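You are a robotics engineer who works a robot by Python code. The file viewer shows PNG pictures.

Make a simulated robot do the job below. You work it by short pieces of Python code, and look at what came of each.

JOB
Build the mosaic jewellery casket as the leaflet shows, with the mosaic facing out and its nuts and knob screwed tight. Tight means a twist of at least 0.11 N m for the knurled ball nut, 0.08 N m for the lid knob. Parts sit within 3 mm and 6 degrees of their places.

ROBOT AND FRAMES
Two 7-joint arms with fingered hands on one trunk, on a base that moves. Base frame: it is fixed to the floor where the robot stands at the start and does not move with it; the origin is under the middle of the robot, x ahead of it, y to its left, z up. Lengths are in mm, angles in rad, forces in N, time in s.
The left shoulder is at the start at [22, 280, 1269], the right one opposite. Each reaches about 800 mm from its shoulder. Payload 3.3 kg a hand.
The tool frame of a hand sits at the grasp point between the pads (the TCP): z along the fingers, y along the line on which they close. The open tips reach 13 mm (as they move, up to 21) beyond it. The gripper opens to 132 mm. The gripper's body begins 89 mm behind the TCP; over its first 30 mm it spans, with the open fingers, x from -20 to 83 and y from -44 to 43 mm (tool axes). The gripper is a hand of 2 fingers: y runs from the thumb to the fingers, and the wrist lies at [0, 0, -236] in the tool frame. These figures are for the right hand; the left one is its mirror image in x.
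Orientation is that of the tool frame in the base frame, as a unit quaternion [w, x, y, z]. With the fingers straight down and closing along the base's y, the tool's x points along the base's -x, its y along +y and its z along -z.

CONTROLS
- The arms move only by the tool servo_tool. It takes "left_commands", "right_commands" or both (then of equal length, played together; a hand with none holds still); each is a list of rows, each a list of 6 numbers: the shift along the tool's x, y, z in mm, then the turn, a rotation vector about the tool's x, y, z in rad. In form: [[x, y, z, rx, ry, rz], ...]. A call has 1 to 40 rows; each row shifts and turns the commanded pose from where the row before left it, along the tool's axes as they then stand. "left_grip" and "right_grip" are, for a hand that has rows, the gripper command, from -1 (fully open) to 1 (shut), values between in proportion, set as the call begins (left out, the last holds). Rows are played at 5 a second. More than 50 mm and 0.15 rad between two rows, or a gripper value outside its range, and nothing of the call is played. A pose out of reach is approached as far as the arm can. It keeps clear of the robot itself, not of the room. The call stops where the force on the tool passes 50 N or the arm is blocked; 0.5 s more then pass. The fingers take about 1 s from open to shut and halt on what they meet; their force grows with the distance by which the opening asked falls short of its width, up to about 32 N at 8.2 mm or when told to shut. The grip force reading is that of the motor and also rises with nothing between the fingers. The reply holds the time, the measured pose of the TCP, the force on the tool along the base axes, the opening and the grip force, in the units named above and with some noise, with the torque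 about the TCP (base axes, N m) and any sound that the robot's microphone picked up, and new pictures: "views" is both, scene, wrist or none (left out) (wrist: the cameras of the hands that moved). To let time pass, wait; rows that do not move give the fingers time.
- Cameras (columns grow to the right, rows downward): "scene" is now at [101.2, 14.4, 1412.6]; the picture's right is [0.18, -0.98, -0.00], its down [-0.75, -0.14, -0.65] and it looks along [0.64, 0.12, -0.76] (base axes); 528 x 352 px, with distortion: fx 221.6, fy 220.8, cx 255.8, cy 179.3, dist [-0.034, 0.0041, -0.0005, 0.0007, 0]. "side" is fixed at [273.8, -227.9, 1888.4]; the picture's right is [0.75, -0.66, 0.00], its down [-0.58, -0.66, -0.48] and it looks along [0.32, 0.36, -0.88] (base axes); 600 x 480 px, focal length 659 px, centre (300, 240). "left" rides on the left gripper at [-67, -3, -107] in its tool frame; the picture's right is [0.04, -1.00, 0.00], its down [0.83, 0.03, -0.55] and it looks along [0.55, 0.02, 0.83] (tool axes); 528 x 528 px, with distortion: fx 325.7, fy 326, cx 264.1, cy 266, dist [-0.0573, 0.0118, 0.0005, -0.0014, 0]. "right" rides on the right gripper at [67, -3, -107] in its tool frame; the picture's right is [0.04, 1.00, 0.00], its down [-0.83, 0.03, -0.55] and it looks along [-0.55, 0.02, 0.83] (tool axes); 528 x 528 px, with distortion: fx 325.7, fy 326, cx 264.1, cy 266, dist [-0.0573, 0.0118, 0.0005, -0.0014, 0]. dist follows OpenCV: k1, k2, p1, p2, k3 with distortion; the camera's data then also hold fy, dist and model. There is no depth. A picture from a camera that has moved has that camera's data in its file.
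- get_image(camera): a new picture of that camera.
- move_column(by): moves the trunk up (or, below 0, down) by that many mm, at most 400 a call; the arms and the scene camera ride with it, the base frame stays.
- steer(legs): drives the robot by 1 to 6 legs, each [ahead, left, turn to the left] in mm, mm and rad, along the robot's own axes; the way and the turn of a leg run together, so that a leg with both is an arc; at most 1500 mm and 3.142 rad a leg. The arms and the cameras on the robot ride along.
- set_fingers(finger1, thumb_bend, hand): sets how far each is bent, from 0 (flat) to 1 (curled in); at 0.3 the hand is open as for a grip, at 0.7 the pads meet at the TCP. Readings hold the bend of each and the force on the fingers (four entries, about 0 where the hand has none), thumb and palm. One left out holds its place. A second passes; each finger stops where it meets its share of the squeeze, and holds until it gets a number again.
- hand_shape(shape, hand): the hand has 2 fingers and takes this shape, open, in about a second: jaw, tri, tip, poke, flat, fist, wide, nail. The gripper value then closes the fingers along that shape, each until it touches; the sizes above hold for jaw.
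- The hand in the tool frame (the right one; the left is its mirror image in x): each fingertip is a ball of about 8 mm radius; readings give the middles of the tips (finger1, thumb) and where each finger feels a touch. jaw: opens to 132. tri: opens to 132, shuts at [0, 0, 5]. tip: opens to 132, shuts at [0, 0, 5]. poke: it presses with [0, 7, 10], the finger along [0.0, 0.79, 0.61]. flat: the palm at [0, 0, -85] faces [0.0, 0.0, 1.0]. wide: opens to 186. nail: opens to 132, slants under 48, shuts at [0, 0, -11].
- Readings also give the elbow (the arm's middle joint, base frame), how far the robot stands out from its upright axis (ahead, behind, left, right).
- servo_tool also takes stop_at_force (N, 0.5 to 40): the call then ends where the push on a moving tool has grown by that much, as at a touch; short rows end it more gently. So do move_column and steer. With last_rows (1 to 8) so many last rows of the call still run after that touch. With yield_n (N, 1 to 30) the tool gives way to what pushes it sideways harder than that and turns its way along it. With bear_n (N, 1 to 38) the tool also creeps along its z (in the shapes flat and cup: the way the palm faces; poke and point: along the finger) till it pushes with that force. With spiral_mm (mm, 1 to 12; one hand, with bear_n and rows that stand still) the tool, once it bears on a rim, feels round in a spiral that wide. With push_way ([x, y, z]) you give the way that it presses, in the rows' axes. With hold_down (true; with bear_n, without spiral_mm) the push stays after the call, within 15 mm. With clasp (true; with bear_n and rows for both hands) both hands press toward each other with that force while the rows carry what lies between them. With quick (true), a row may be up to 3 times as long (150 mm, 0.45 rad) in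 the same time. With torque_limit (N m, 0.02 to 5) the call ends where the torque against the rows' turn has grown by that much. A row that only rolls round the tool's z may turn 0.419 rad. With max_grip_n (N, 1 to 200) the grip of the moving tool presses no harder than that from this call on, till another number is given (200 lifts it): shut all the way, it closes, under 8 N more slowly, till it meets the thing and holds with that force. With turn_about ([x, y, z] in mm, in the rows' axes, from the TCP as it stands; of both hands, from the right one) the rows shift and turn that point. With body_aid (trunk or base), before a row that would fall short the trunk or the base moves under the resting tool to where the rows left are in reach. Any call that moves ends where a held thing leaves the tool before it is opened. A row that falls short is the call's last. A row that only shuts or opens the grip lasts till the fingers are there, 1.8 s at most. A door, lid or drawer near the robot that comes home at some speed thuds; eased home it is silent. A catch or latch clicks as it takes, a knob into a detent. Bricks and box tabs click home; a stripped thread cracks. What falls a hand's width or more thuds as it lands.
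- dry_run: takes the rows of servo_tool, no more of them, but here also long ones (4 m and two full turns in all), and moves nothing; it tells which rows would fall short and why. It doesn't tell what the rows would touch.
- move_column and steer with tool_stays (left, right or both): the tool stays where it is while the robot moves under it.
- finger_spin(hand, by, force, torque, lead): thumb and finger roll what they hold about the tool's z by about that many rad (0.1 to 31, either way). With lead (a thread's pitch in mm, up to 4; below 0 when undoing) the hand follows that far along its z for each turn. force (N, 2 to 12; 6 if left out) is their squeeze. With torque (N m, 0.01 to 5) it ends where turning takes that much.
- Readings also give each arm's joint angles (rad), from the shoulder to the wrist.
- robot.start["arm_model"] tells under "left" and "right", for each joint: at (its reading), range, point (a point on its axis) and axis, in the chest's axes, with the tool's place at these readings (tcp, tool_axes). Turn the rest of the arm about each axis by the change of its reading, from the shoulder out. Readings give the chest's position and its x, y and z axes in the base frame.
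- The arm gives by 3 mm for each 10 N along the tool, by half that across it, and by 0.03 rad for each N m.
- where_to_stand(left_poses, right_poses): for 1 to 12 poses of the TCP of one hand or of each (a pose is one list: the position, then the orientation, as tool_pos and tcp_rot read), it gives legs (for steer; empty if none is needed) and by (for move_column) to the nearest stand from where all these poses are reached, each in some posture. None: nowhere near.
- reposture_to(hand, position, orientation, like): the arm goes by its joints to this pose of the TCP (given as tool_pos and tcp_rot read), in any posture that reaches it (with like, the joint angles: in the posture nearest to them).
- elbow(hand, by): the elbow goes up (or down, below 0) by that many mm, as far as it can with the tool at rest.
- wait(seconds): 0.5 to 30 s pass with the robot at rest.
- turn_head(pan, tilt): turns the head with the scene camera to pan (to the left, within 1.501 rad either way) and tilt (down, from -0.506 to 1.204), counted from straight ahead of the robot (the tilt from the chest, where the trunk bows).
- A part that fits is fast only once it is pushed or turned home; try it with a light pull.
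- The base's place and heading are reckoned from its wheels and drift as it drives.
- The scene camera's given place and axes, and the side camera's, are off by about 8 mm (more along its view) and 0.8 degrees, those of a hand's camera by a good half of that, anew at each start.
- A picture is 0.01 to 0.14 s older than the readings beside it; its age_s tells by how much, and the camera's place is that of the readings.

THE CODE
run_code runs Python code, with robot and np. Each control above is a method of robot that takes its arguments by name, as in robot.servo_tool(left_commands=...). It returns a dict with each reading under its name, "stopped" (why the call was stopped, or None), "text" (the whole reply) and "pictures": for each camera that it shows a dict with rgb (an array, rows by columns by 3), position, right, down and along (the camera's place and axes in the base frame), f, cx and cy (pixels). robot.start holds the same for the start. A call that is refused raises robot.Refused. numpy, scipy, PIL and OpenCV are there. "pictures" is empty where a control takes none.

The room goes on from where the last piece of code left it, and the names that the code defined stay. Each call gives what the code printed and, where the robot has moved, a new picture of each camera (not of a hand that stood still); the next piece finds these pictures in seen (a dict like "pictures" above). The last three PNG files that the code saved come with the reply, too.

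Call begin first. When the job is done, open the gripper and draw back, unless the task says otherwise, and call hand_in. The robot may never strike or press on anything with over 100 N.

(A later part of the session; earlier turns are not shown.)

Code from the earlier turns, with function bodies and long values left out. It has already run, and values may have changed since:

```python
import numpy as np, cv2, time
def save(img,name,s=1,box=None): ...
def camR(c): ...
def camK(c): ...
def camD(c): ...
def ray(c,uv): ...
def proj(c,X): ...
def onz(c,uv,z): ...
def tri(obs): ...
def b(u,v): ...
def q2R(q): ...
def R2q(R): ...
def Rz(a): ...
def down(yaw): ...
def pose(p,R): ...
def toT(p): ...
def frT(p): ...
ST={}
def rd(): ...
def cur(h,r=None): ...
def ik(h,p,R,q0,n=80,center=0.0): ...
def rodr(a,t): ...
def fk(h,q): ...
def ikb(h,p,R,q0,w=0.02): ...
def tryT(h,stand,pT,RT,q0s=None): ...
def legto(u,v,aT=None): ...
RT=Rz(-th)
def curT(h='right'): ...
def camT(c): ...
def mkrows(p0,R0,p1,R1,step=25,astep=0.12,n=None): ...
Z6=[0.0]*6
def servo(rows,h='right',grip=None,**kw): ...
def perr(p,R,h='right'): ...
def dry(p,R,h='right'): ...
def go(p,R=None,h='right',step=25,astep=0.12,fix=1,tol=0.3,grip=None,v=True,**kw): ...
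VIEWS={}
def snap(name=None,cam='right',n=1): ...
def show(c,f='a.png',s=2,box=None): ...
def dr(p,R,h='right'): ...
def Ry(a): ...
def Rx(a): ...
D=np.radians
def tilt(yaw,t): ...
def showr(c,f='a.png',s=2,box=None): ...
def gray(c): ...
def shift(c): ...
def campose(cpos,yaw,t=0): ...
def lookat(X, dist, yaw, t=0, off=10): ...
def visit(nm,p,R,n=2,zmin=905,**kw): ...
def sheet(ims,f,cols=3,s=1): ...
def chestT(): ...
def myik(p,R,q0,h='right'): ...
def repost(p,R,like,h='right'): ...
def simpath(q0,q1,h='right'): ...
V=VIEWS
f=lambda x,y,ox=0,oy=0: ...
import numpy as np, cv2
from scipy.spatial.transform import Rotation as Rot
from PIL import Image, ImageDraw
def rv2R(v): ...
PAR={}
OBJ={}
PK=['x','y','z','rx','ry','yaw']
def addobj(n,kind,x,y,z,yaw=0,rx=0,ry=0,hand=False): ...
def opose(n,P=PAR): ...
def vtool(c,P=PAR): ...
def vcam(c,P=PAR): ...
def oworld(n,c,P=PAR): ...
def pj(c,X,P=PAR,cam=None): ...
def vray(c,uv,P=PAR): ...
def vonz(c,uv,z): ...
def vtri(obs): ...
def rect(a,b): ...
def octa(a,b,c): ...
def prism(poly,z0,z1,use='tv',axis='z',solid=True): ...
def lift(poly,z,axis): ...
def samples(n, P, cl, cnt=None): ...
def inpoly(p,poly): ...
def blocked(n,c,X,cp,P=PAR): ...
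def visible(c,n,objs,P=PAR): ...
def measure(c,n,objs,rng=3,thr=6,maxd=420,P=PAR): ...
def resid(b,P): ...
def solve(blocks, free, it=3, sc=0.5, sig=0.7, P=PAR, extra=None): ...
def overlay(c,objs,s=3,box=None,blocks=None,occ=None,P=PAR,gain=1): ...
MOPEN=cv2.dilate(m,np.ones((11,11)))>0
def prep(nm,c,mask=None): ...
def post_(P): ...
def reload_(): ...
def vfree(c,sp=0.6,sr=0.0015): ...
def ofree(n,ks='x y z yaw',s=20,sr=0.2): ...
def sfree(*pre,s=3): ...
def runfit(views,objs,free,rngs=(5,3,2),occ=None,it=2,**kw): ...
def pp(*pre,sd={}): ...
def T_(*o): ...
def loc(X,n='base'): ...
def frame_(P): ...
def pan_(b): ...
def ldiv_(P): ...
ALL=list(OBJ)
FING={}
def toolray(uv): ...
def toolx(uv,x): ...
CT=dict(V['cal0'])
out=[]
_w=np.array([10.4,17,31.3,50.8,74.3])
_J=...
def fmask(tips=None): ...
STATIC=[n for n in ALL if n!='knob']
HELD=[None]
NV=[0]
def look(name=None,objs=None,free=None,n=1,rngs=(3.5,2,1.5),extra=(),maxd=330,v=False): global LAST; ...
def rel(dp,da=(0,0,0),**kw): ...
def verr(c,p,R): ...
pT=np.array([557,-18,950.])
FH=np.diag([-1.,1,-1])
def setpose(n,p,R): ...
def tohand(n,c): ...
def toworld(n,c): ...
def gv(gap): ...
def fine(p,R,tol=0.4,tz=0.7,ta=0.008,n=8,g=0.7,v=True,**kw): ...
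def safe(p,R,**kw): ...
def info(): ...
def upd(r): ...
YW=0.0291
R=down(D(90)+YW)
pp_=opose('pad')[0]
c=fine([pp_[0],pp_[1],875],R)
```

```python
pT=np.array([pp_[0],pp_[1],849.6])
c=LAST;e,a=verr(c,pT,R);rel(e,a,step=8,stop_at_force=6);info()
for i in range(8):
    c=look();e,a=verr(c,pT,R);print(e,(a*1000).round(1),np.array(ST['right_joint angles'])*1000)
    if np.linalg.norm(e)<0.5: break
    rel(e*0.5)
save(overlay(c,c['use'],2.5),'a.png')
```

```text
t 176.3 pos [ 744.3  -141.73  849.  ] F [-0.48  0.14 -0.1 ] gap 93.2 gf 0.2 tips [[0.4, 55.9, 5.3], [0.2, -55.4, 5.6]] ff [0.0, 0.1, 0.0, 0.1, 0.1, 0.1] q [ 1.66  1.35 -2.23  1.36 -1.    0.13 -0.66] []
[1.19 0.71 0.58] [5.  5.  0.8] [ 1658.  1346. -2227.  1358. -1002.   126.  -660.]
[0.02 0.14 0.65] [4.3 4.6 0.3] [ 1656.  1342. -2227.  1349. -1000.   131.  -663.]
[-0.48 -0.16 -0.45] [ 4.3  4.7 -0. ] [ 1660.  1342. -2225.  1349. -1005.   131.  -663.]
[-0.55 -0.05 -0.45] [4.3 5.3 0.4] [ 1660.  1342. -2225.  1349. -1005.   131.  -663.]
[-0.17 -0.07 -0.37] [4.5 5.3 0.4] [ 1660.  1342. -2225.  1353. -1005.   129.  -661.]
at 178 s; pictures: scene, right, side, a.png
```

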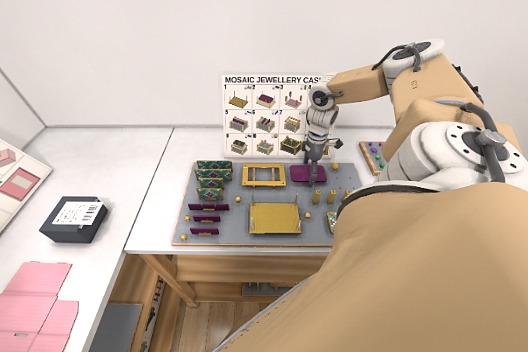

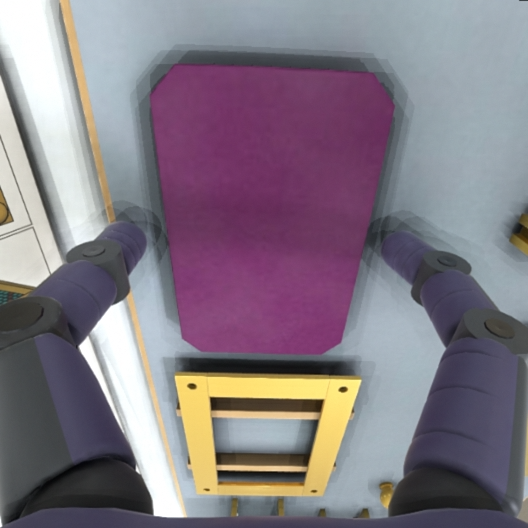

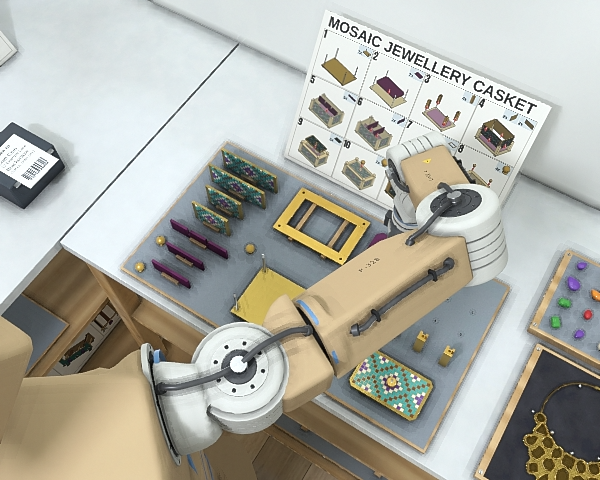

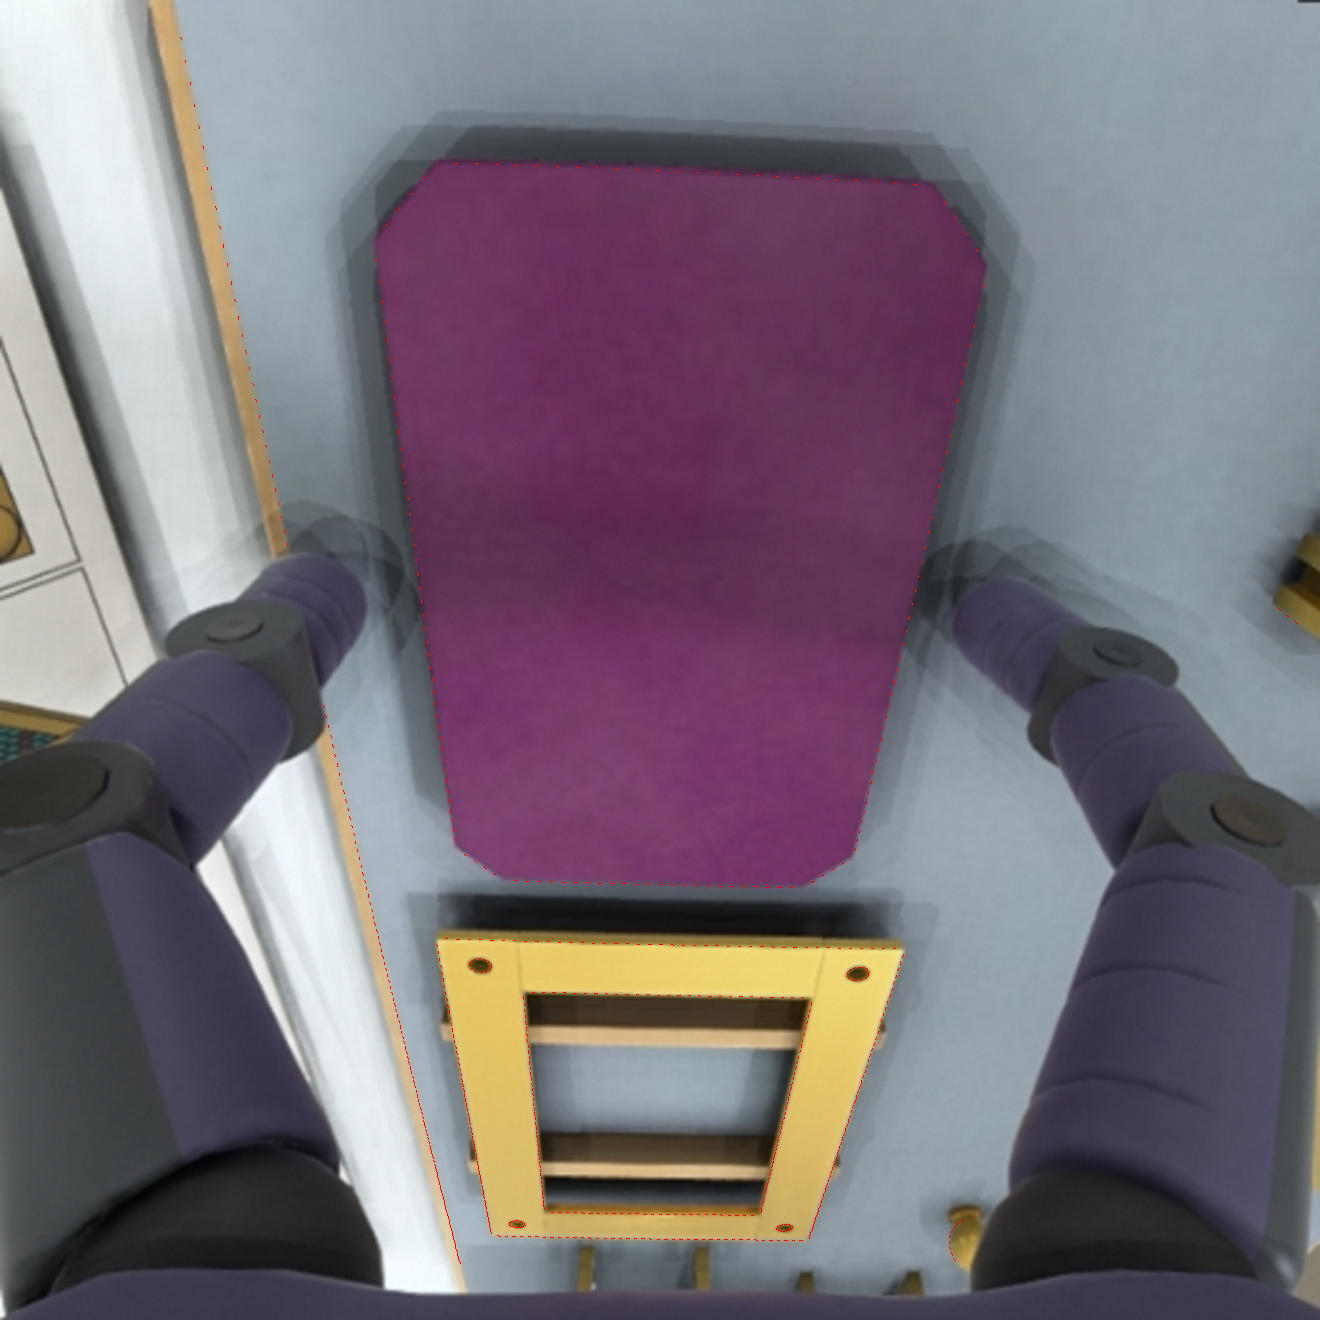

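```python
def fine(p,R,tol=0.4,tz=0.7,ta=0.009,tyaw=0.003,n=10,g=0.55,v=True,**kw):
    for i in range(n):
        c=look(**kw);e,a=verr(c,p,R)
        big=np.abs(a)>[ta,ta,tyaw]
        if np.linalg.norm(e[:2])<tol and abs(e[2])<tz and not big.any(): break
        if np.linalg.norm(e)>8: print('fine: far',e);break
        if i<n-1: rel(e*(g if np.linalg.norm(e)<2 else 0.85),np.where(big,a*0.6,0))
    if v: print('fine',i,e,(a*1000).round(1))
    return c
def hfree(n,s=1.5,sr=0.03): return {n+'.'+k:(None,s if i<3 else sr) for i,k in enumerate(PK)}
def inhand(s=1.5,sr=0.03,rngs=(6,3,2,1.5),v=True,**kw):
    n=HELD[0];fr={k:(PAR[k],x[1]) for k,x in hfree(n,s,sr).items()}
    c=look(extra=[n],free=fr,rngs=rngs,v=v,**kw)
    if v: pp(n,sd=c['sd'])
    return c
tohand('pad',LAST);pp('pad')
r=servo([Z6]*3,grip=1,max_grip_n=10);info()
c=inhand();a1=overlay(c,c['use'],1.5)
rel([0,0,24],step=8);info()
c=inhand();sheet([a1,overlay(c,c['use'],1.5)],'a.png',2)
```

```text
pad x=-0.04 y=0.20 z=-5.11 rx=0.0051 ry=-0.0047 yaw=-1.5698
t 179.9 pos [ 745.53 -141.46  849.8 ] F [0.39 0.62 1.1 ] gap 73.3 gf 10.5 tips [[-0.4, 43.5, 4.8], [-0.1, -46.8, 5.1]] ff [9.4, 0.1, 0.1, 0.0, 9.5, 0.1] q [ 1.66  1.34 -2.23  1.35 -1.    0.13 -0.66] [('right_touch', [[0.3, 38.3, 5.0], [0.3, -40.9, 6.3]])]
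{'frm': (394, 0.15), 'post1': (4, 1.07), 'nut3': (8, 0.35), 'mat': (133, 0.06), 'pad': (129, 0.25)} corr [-0.32 -0.54  0.37 -1.38  0.38  1.48]
pad x=-0.44(0.061) y=-1.28(0.091) z=-3.85(0.14) rx=0.0106(0.005) ry=0.0176(0.0026) yaw=-1.5809(0.0013)
t 181.1 pos [ 746.41 -140.57  873.5 ] F [ 0.65  0.44 -0.5 ] gap 73.3 gf 9.8 tips [[-0.4, 43.5, 4.8], [-0.1, -46.8, 5.1]] ff [9.2, 0.0, 0.1, 0.0, 8.6, 0.0] q [ 1.74  1.38 -2.19  1.39 -1.11  0.1  -0.68] [('right_touch', [[0.3, 37.4, 4.9], [-0.2, -40.8, 7.0]])]
{'base': (3, 0.13), 'frm': (359, 0.16), 'post1': (20, 0.3), 'nut3': (25, 0.14), 'mat': (142, 0.06), 'pad': (133, 0.08)} corr [-0.55 -0.58 -0.25 -1.51  0.72  0.9 ]
pad x=-0.63(0.041) y=-1.79(0.072) z=-5.33(0.083) rx=0.0246(0.0045) ry=-0.0038(0.0016) yaw=-1.5703(0.00098)
at 181 s; pictures: scene, right, side, a.png
```

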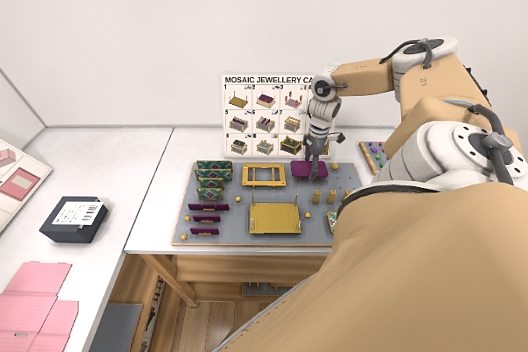

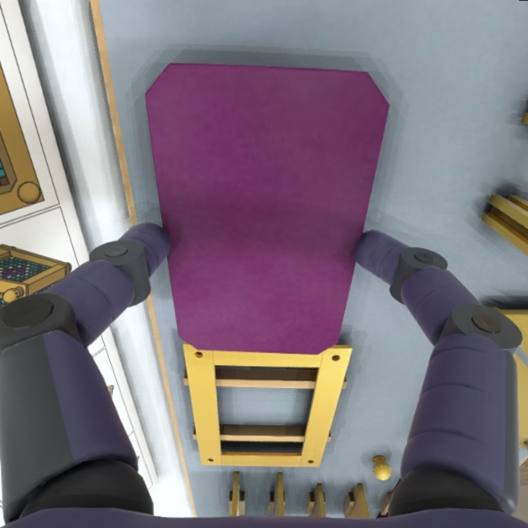

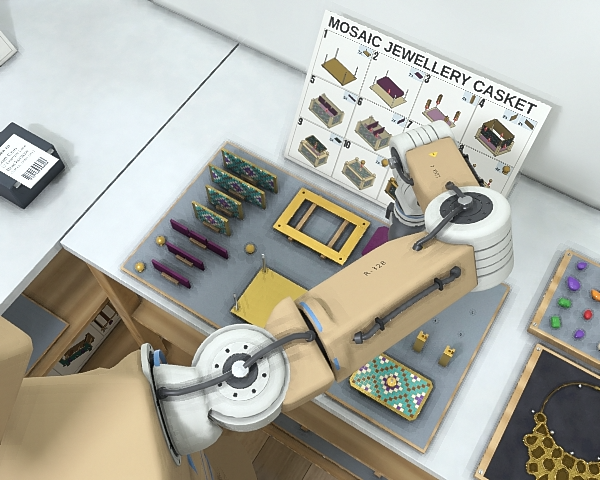

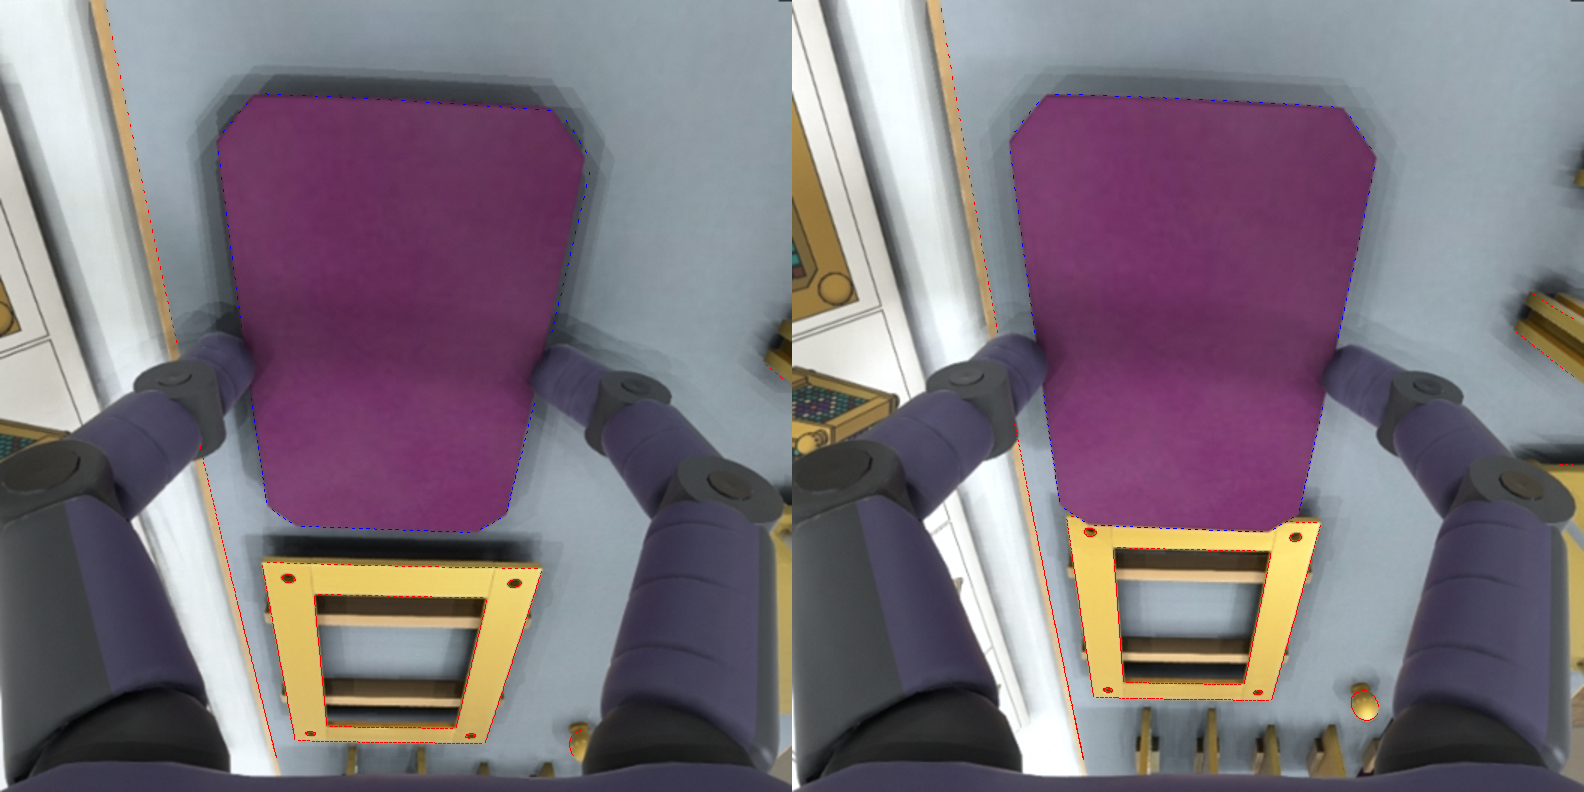

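```python
def toolfor(pw,Rw,n=None):
    p,R=opose(n or HELD[0]);H=Rw@R.T;return np.array(pw,float)-H@p,H@FH
def inbase(pl,yaw=0):
    p,R=opose('base');return p+R@np.array(pl,float),R@Rz(yaw)
def held_rel(c):
    p,R=oworld(HELD[0],c);pb,Rb=opose('base');return (p-pb)@Rb,Rot.from_matrix(Rb.T@R).as_rotvec()
p0=curT()[0];safe([p0[0],p0[1],950],curT()[1])
pT,R=toolfor(*inbase([0,0,100]));print(pT,R[:,2]);safe(pT,R)
c=inhand();print(held_rel(c))
pT,R=toolfor(*inbase([0,0,80]));e,a=verr(c,pT,R);rel(e,a);c=inhand();print(held_rel(c))
pT,R=toolfor(*inbase([0,0,20]));e,a=verr(c,pT,R);rel(e,a,step=8,stop_at_force=5);c=inhand();print(held_rel(c));info()
save(overlay(c,c['use'],2.5),'a.png')
```

```text
[555.3  -17.05 947.77] [ 0.02 -0.   -1.  ]
STOPPED: stopped in row 9 (right hand): the held thing left the tool; the commanded pose is now the measured one
Traceback (most recent call last):
  File "code35", line 9, in <module>
    pT,R=toolfor(*inbase([0,0,100]));print(pT,R[:,2]);safe(pT,R)
                                                      ~~~~^^^^^^
  File "code32", line 26, in safe
    if r['stopped']: raise Exception(r['stopped'])
                     ^^^^^^^^^^^^^^^^^^^^^^^^^^^^^
Exception: stopped in row 9 (right hand): the held thing left the tool; the commanded pose is now the measured one
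at 185 s; pictures: scene, right, side
```

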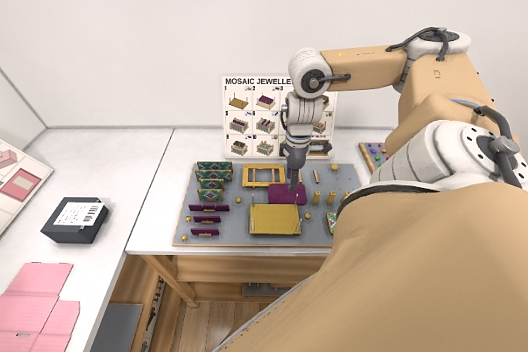

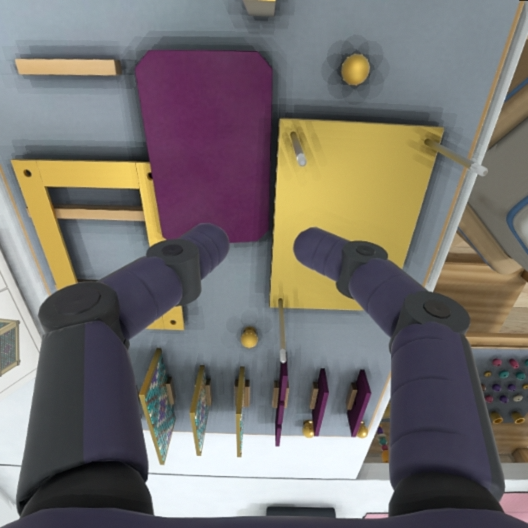

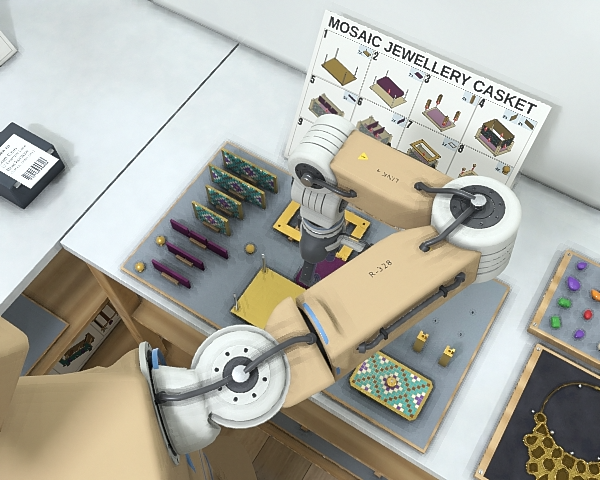

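```python
info();print(ST['text'][:200]);print([l for l in ST['text'].split('\n') if 'sound' in l or 'hear' in l])
OBJ['pad']['hand']=False;HELD[0]=None
servo([Z6]*2,grip=-1)
out=[]
for nm,X,dist,yaw,t,off in [('x0',[660,-70,835],240,90,0,15),('x1',[660,-70,835],250,180,0,15),('x2',[660,-70,835],250,0,0,15),('x3',[660,-70,835],260,270-180,20,5)]:
    c=visit(nm,*lookat(X,dist,yaw,t,off),zmin=918)
    if c is not None: prep(nm,c,MOPEN);out.append(overlay(c,['base','frm','post1','post2','nut4','nut3'],1.5))
sheet(out,'a.png',2)
```

```text
t 184.4 pos [617.34 -57.79 949.4 ] F [-0.51  0.04  0.  ] gap 32.3 gf 0.1 tips [[0.3, 22.4, 5.4], [-0.1, -27.0, 5.2]] ff [0.0, 0.0, 0.1, 0.0, 0.0, 0.0] q [ 1.83  1.39 -1.95  2.14 -1.44 -0.05  0.04] []
t: 184.4
left_tool_pos: [-52.1, 588.8, 1111.4]
left_tcp_rot: [-0.002, -0.556, 0.832, 0.0]
left_force: [-0.2, -0.5, 0.2]
left_moment: [0.04, 0.03, -0.03]
left_finger_gap: 131.8
left_grasp_force: 0.1
le
[]
x0 [657.36 -79.48 954.  ] [ 1.84  1.45 -1.92  1.94 -1.47 -0.   -0.19]
x1 [671.47 -72.55 966.4 ] [ 1.97  1.4  -2.03  1.87 -1.48  0.03 -1.78]
x2 [647.81 -67.94 966.4 ] [ 1.98  1.4  -2.03  1.98 -1.49  0.04  1.46]
x3 too low [ 657.   -165.17  929.65]
at 198 s; pictures: scene, right, side, a.png
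```

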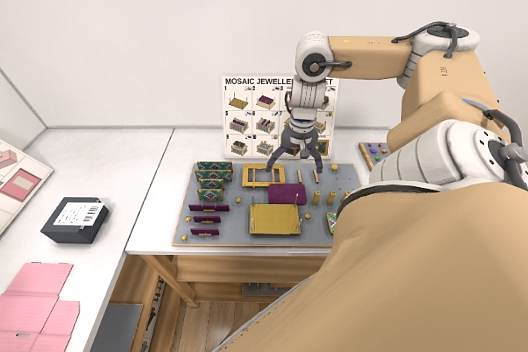

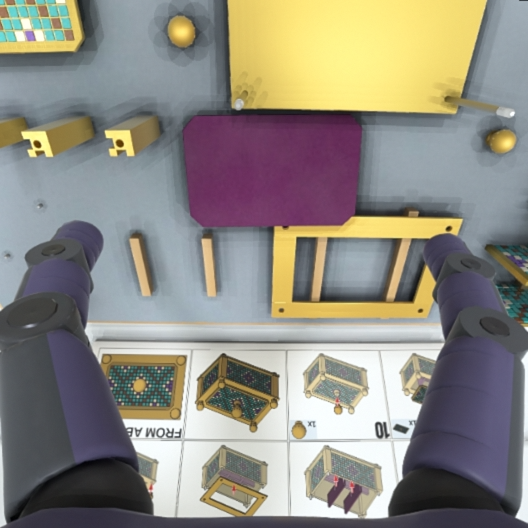

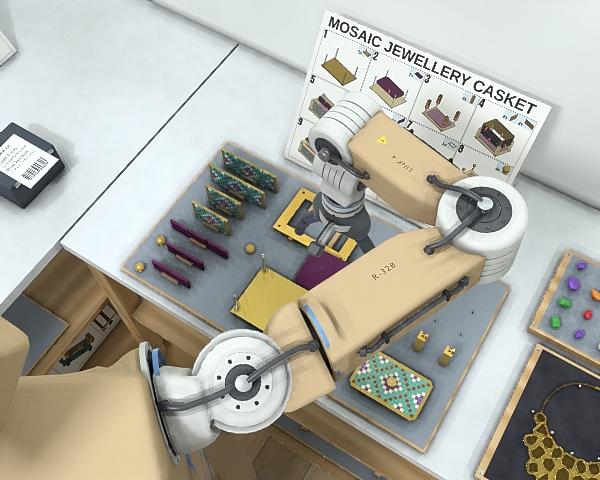

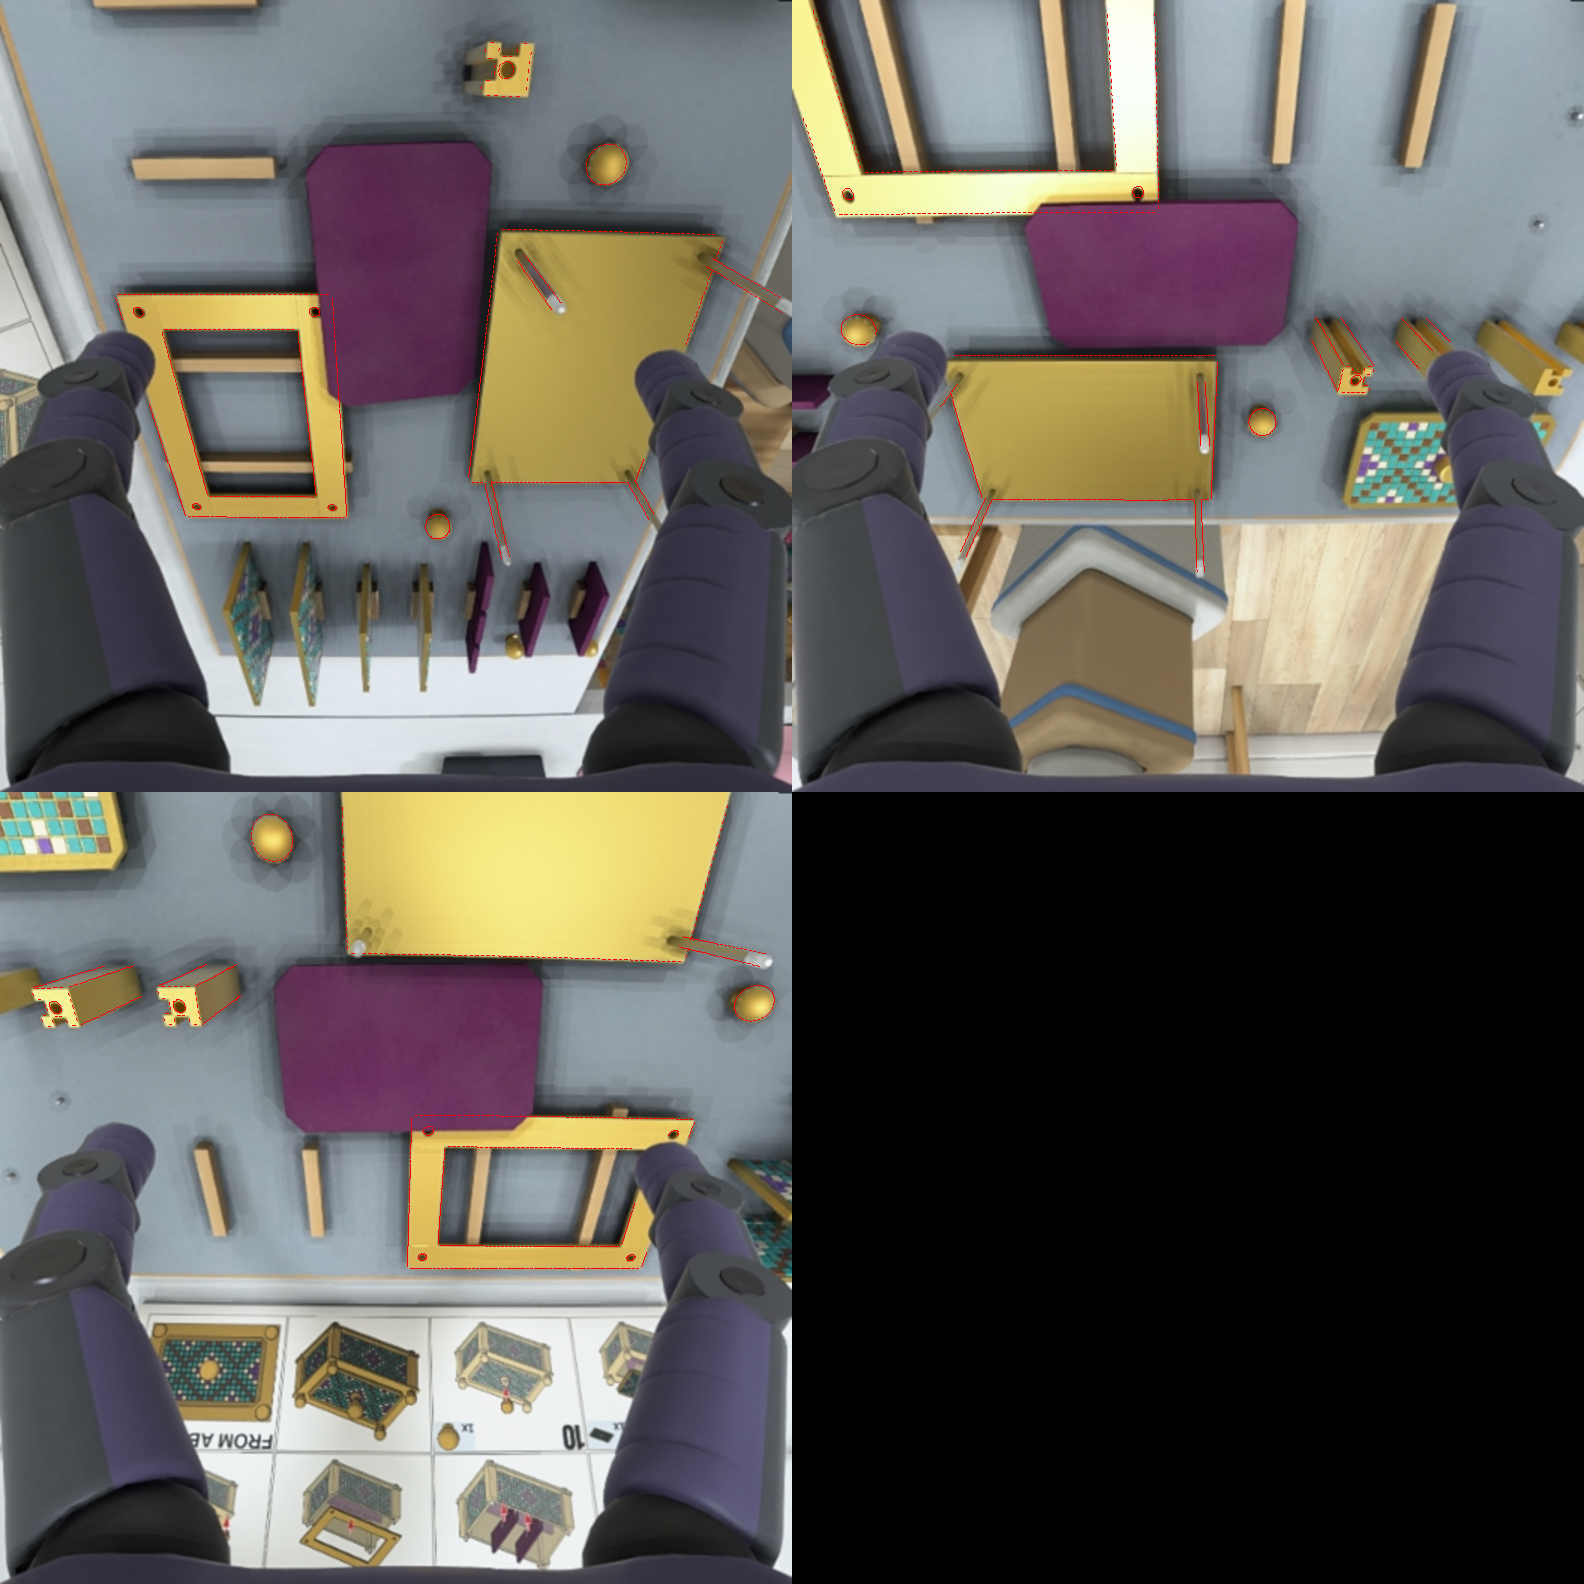

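```python
a=T_(('x0',*f(474,142)),('x1',*f(1291,330,792)),('x2',*f(276,982,0,792)));print(a)
b_=T_(('x0',*f(326,146)),('x1',*f(1297,217,792)),('x2',*f(286,1114,0,792)));print(b_)
c_=T_(('x0',*f(347,404)),('x1',*f(1025,223,792)),('x2',*f(533,1113,0,792)));print(c_)
PAR['PAD.t']=5
addobj('pad','pad',653,-66,841,0.04,0,-0.17)
xs=[V['x0'],V['x1'],V['x2']]
for c in xs:
    for rg in (3,2,1.5):
        B=[b for o in STATIC for b in [measure(c,o,STATIC+['pad'],rg,maxd=330)] if b];solve(B,vfree(c),2)
B,sd=runfit(xs,['pad'],ofree('pad','x y z rx ry yaw'),(10,6,4,2,1.5),occ=STATIC+['pad']);pp('pad',sd=sd)
sheet([overlay(c,['pad'],3,(130,60,400,300)) for c in xs],'a.png',2)
p,R=opose('pad');print(np.c_[octa(39.25,62.25,8.75),np.zeros(8)]@R.T+p)
```

```text
(array([ 626.13, -126.85,  836.38]), [1.16, 3.58, 2.49])
(array([ 687.01, -122.66,  845.36]), [0.67, 0.35, 0.4])
(array([680.45,   1.78, 846.6 ]), [1.01, 0.29, 1.13])
n 443 mad px 0.21
pad x=653.91(0.038) y=-62.11(0.061) z=842.27(0.11) rx=0.0059(0.0026) ry=-0.1795(0.0027) yaw=0.0496(0.0012)
[[ 689.85   -6.75  849.12]
 [ 680.82    1.56  847.53]
 [ 620.88   -1.43  836.64]
 [ 612.71  -10.6   835.1 ]
 [ 617.98 -117.47  835.42]
 [ 627.01 -125.78  837.01]
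 [ 686.95 -122.79  847.9 ]
 [ 695.12 -113.62  849.44]]
at 198 s; pictures: a.png
```

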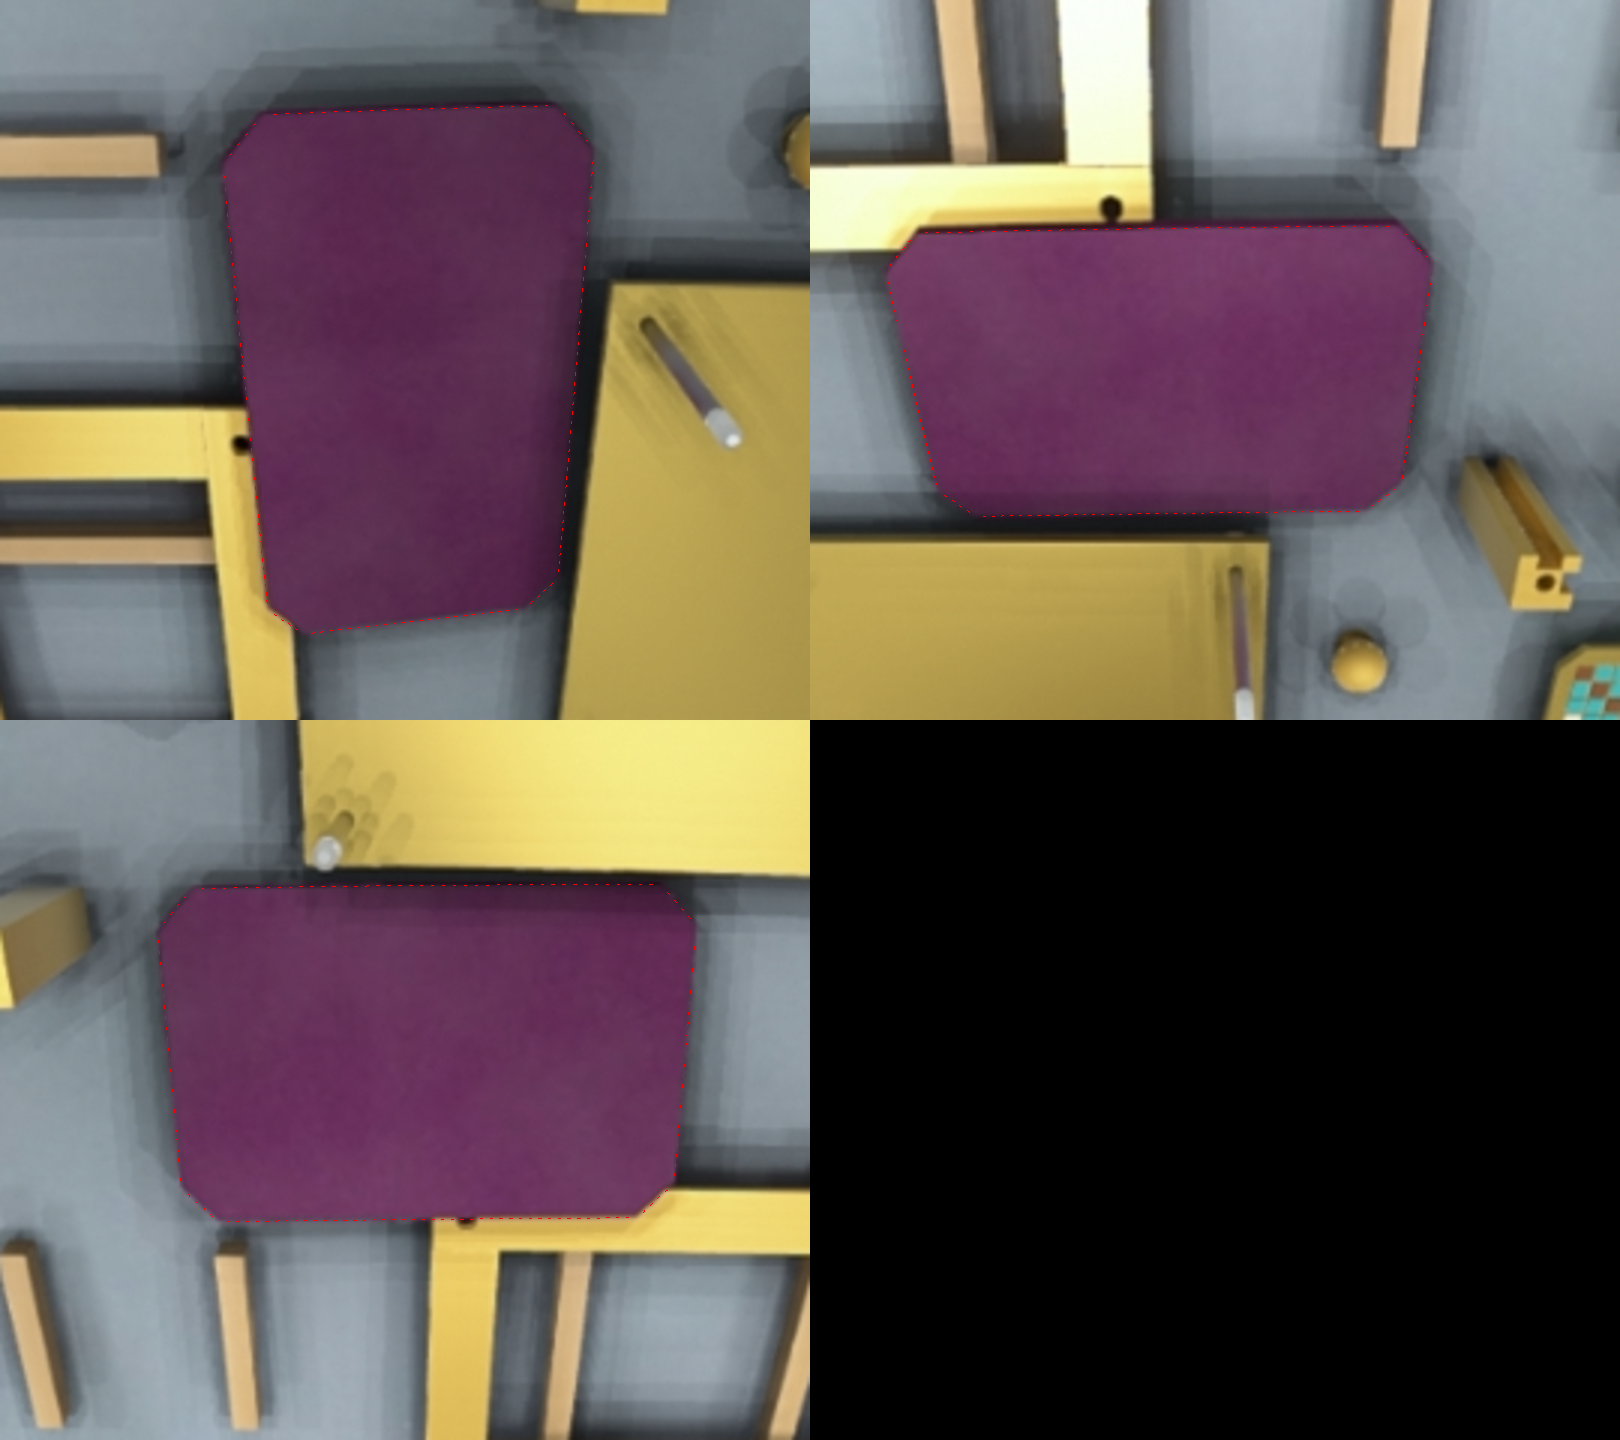

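```python
STATIC.append('pad')
p,Rp=opose('pad');R=Rp@down(0);pT=p+Rp@[0,0,5-3.3]
print(pT,R[:,2])
up=-R[:,2]
for q in (pT+[0,0,90],pT): print(dry(q,R)['text'].split('\n')[0], myik(q,R,ST['right_joint angles']))
safe(pT+[0,0,100],R);safe(pT+[0,0,25],R,step=15)
c=fine(pT+[0,0,25],R,tol=0.7,tz=1.5);info()
save(overlay(c,c['use'],2.5),'a.png')
```

```text
[653.61 -62.12 843.94] [ 0.18  0.01 -0.98]
every row is in reach (array([ 1.74,  1.4 , -1.93,  2.11, -1.38, -0.26,  1.54]), np.float64(0.2), 0.09, array([ 595.41, -258.59, 1276.96]))
every row is in reach (array([ 1.12,  1.33, -1.61,  1.92, -1.11, -0.44,  1.37]), np.float64(0.1), 0.36, array([ 596.89, -246.3 , 1231.12]))
fine 1 [ 0.33 -0.35  0.08] [ 1.  -1.7 -0.6]
t 201.3 pos [653.34 -62.57 869.2 ] F [0.3  1.37 0.7 ] gap 130.2 gf 0.1 tips [[-0.5, 74.7, 4.9], [-0.8, -73.9, 4.0]] ff [0.0, 0.0, 0.1, 0.1, 0.0, 0.1] q [ 1.67  1.34 -2.15  2.02 -1.1  -0.37  1.47] []
at 201 s; pictures: scene, right, side, a.png
```

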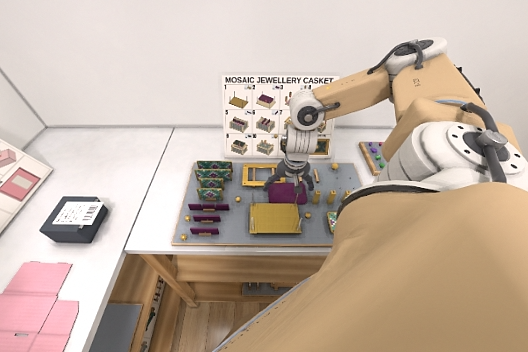

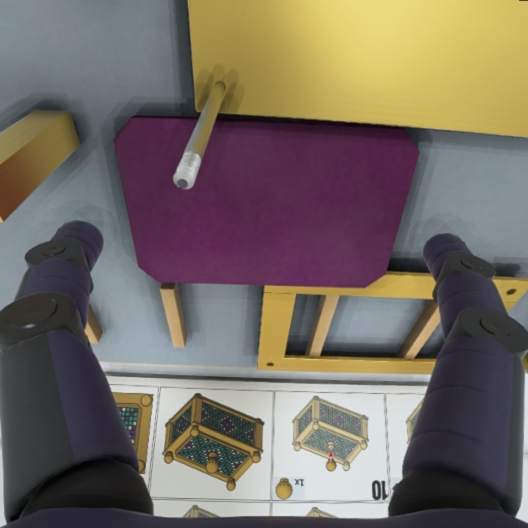

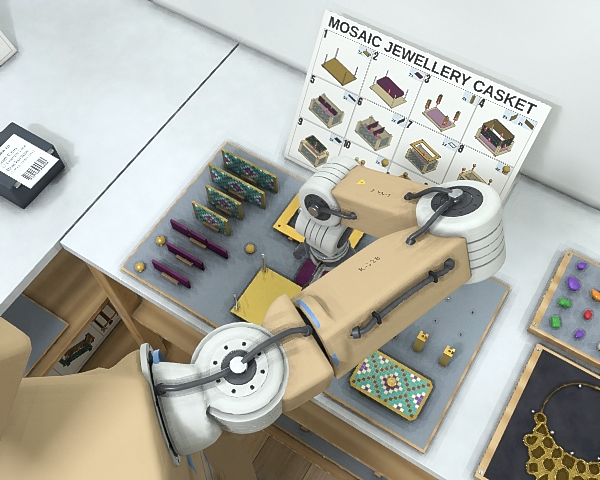

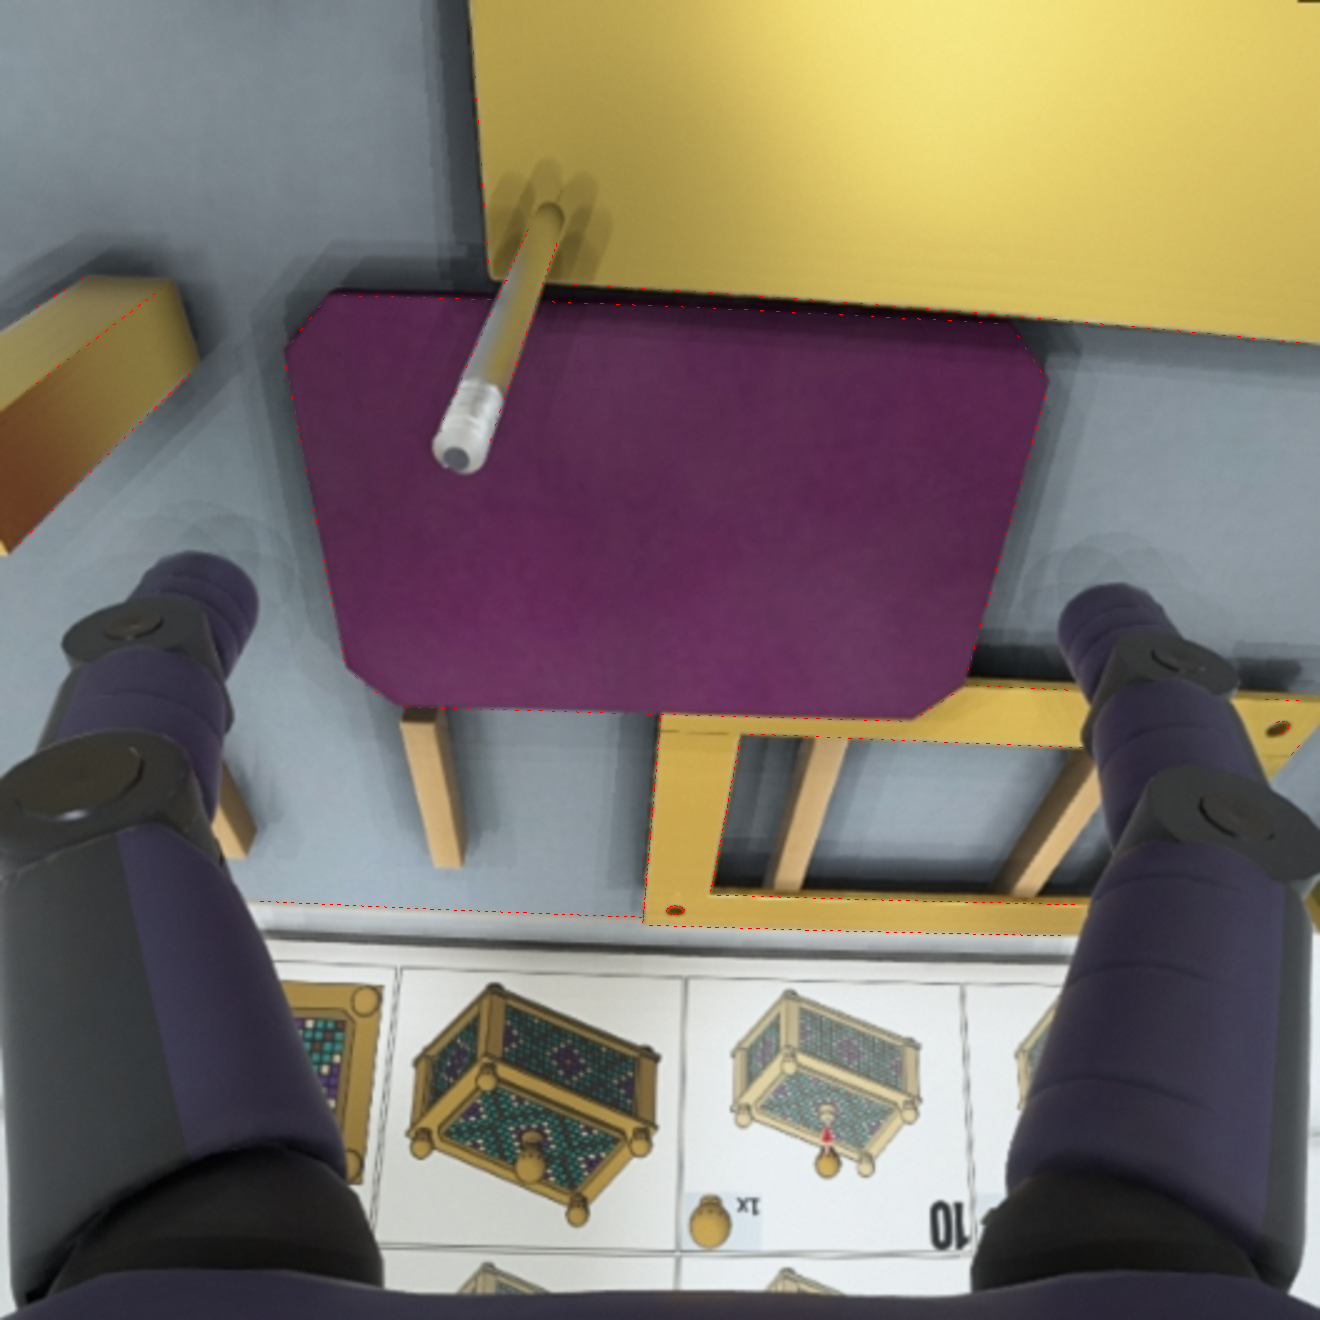

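```python
e,a=verr(LAST,pT,R);rel(e*0.5,step=6,stop_at_force=3);c=look();e,a=verr(c,pT,R);print(e)
r=rel(e,step=5,stop_at_force=3);info()
if not r['stopped']:
    c=fine(pT,R,tol=0.5,tz=0.4);info()
    tohand('pad',c);pp('pad')
    r=servo([Z6]*3,grip=1,max_grip_n=8);info()
    rel([1.5,0,8],step=4);info()
    c=inhand(rngs=(4,3,2,1.5))
    upd(robot.wait(seconds=3));info()
    c=inhand(rngs=(3,2,1.5));save(overlay(c,c['use'],2.5),'a.png')
```

```text
[ -0.73  -0.17 -11.67]
t 203.4 pos [654.3  -62.85 843.4 ] F [ 0.44  0.08 -0.7 ] gap 130.2 gf 0.0 tips [[-0.5, 74.7, 4.9], [-0.8, -73.9, 4.0]] ff [0.0, 0.1, 0.0, 0.0, 0.0, 0.0] q [ 1.59  1.3  -2.17  1.96 -0.99 -0.39  1.43] []
fine 0 [-0.08  0.09 -0.23] [ 1.9 -3.2 -0.5]
t 203.4 pos [654.3  -62.85 843.4 ] F [ 0.44  0.08 -0.7 ] gap 130.2 gf 0.0 tips [[-0.5, 74.7, 4.9], [-0.8, -73.9, 4.0]] ff [0.0, 0.1, 0.0, 0.0, 0.0, 0.0] q [ 1.59  1.3  -2.17  1.96 -0.99 -0.39  1.43] []
pad x=-0.11 y=0.10 z=-1.91 rx=0.0016 ry=-0.0033 yaw=-0.0009
t 204.8 pos [653.78 -61.76 845.  ] F [0.37 0.2  1.1 ] gap 123.0 gf 8.1 tips [[-0.7, 67.9, 6.0], [-0.2, -68.8, 5.2]] ff [7.1, 0.1, 0.0, 0.0, 7.0, 0.1] q [ 1.59  1.31 -2.17  1.96 -0.99 -0.39  1.44] [('right_touch', [[-0.1, 62.8, 5.0], [-0.1, -63.7, 3.9]])]
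t 205.7 pos [654.58 -62.62 851.6 ] F [-0.15 -0.16 -0.2 ] gap 122.9 gf 7.8 tips [[-0.7, 67.9, 6.0], [-0.2, -68.8, 5.2]] ff [7.0, 0.1, 0.0, 0.1, 7.0, 0.0] q [ 1.61  1.32 -2.15  1.98 -1.03 -0.38  1.44] [('right_touch', [[-0.2, 63.2, 3.7], [0.6, -63.5, 3.8]])]
{'base': (98, 0.22), 'frm': (170, 0.18), 'post1': (24, 0.4), 'mat': (46, 0.37), 'pad': (129, 0.09)} corr [-0.08 -0.53 -0.04  1.55  2.67 -0.14]
pad x=-0.46(0.049) y=-0.08(0.12) z=-2.62(0.1) rx=0.0074(0.003) ry=-0.0001(0.0022) yaw=0.0002(0.0015)
t 208.7 pos [654.58 -62.62 851.5 ] F [ 0.29  0.64 -0.6 ] gap 122.9 gf 8.0 tips [[-0.7, 67.9, 6.0], [-0.2, -68.8, 5.2]] ff [7.0, 0.1, 0.1, 0.1, 7.0, 0.0] q [ 1.61  1.32 -2.15  1.98 -1.03 -0.38  1.44] [('right_touch', [[-0.5, 63.3, 3.7], [0.5, -62.4, 4.6]])]
{'base': (98, 0.23), 'frm': (169, 0.15), 'post1': (24, 0.42), 'mat': (46, 0.4), 'pad': (129, 0.08)} corr [-0.11 -0.54 -0.09  1.29  2.8  -0.11]
pad x=-0.45(0.049) y=-0.11(0.12) z=-2.62(0.1) rx=0.0077(0.003) ry=-0.0001(0.0022) yaw=0.0003(0.0015)
at 209 s; pictures: scene, right, side, a.png
```

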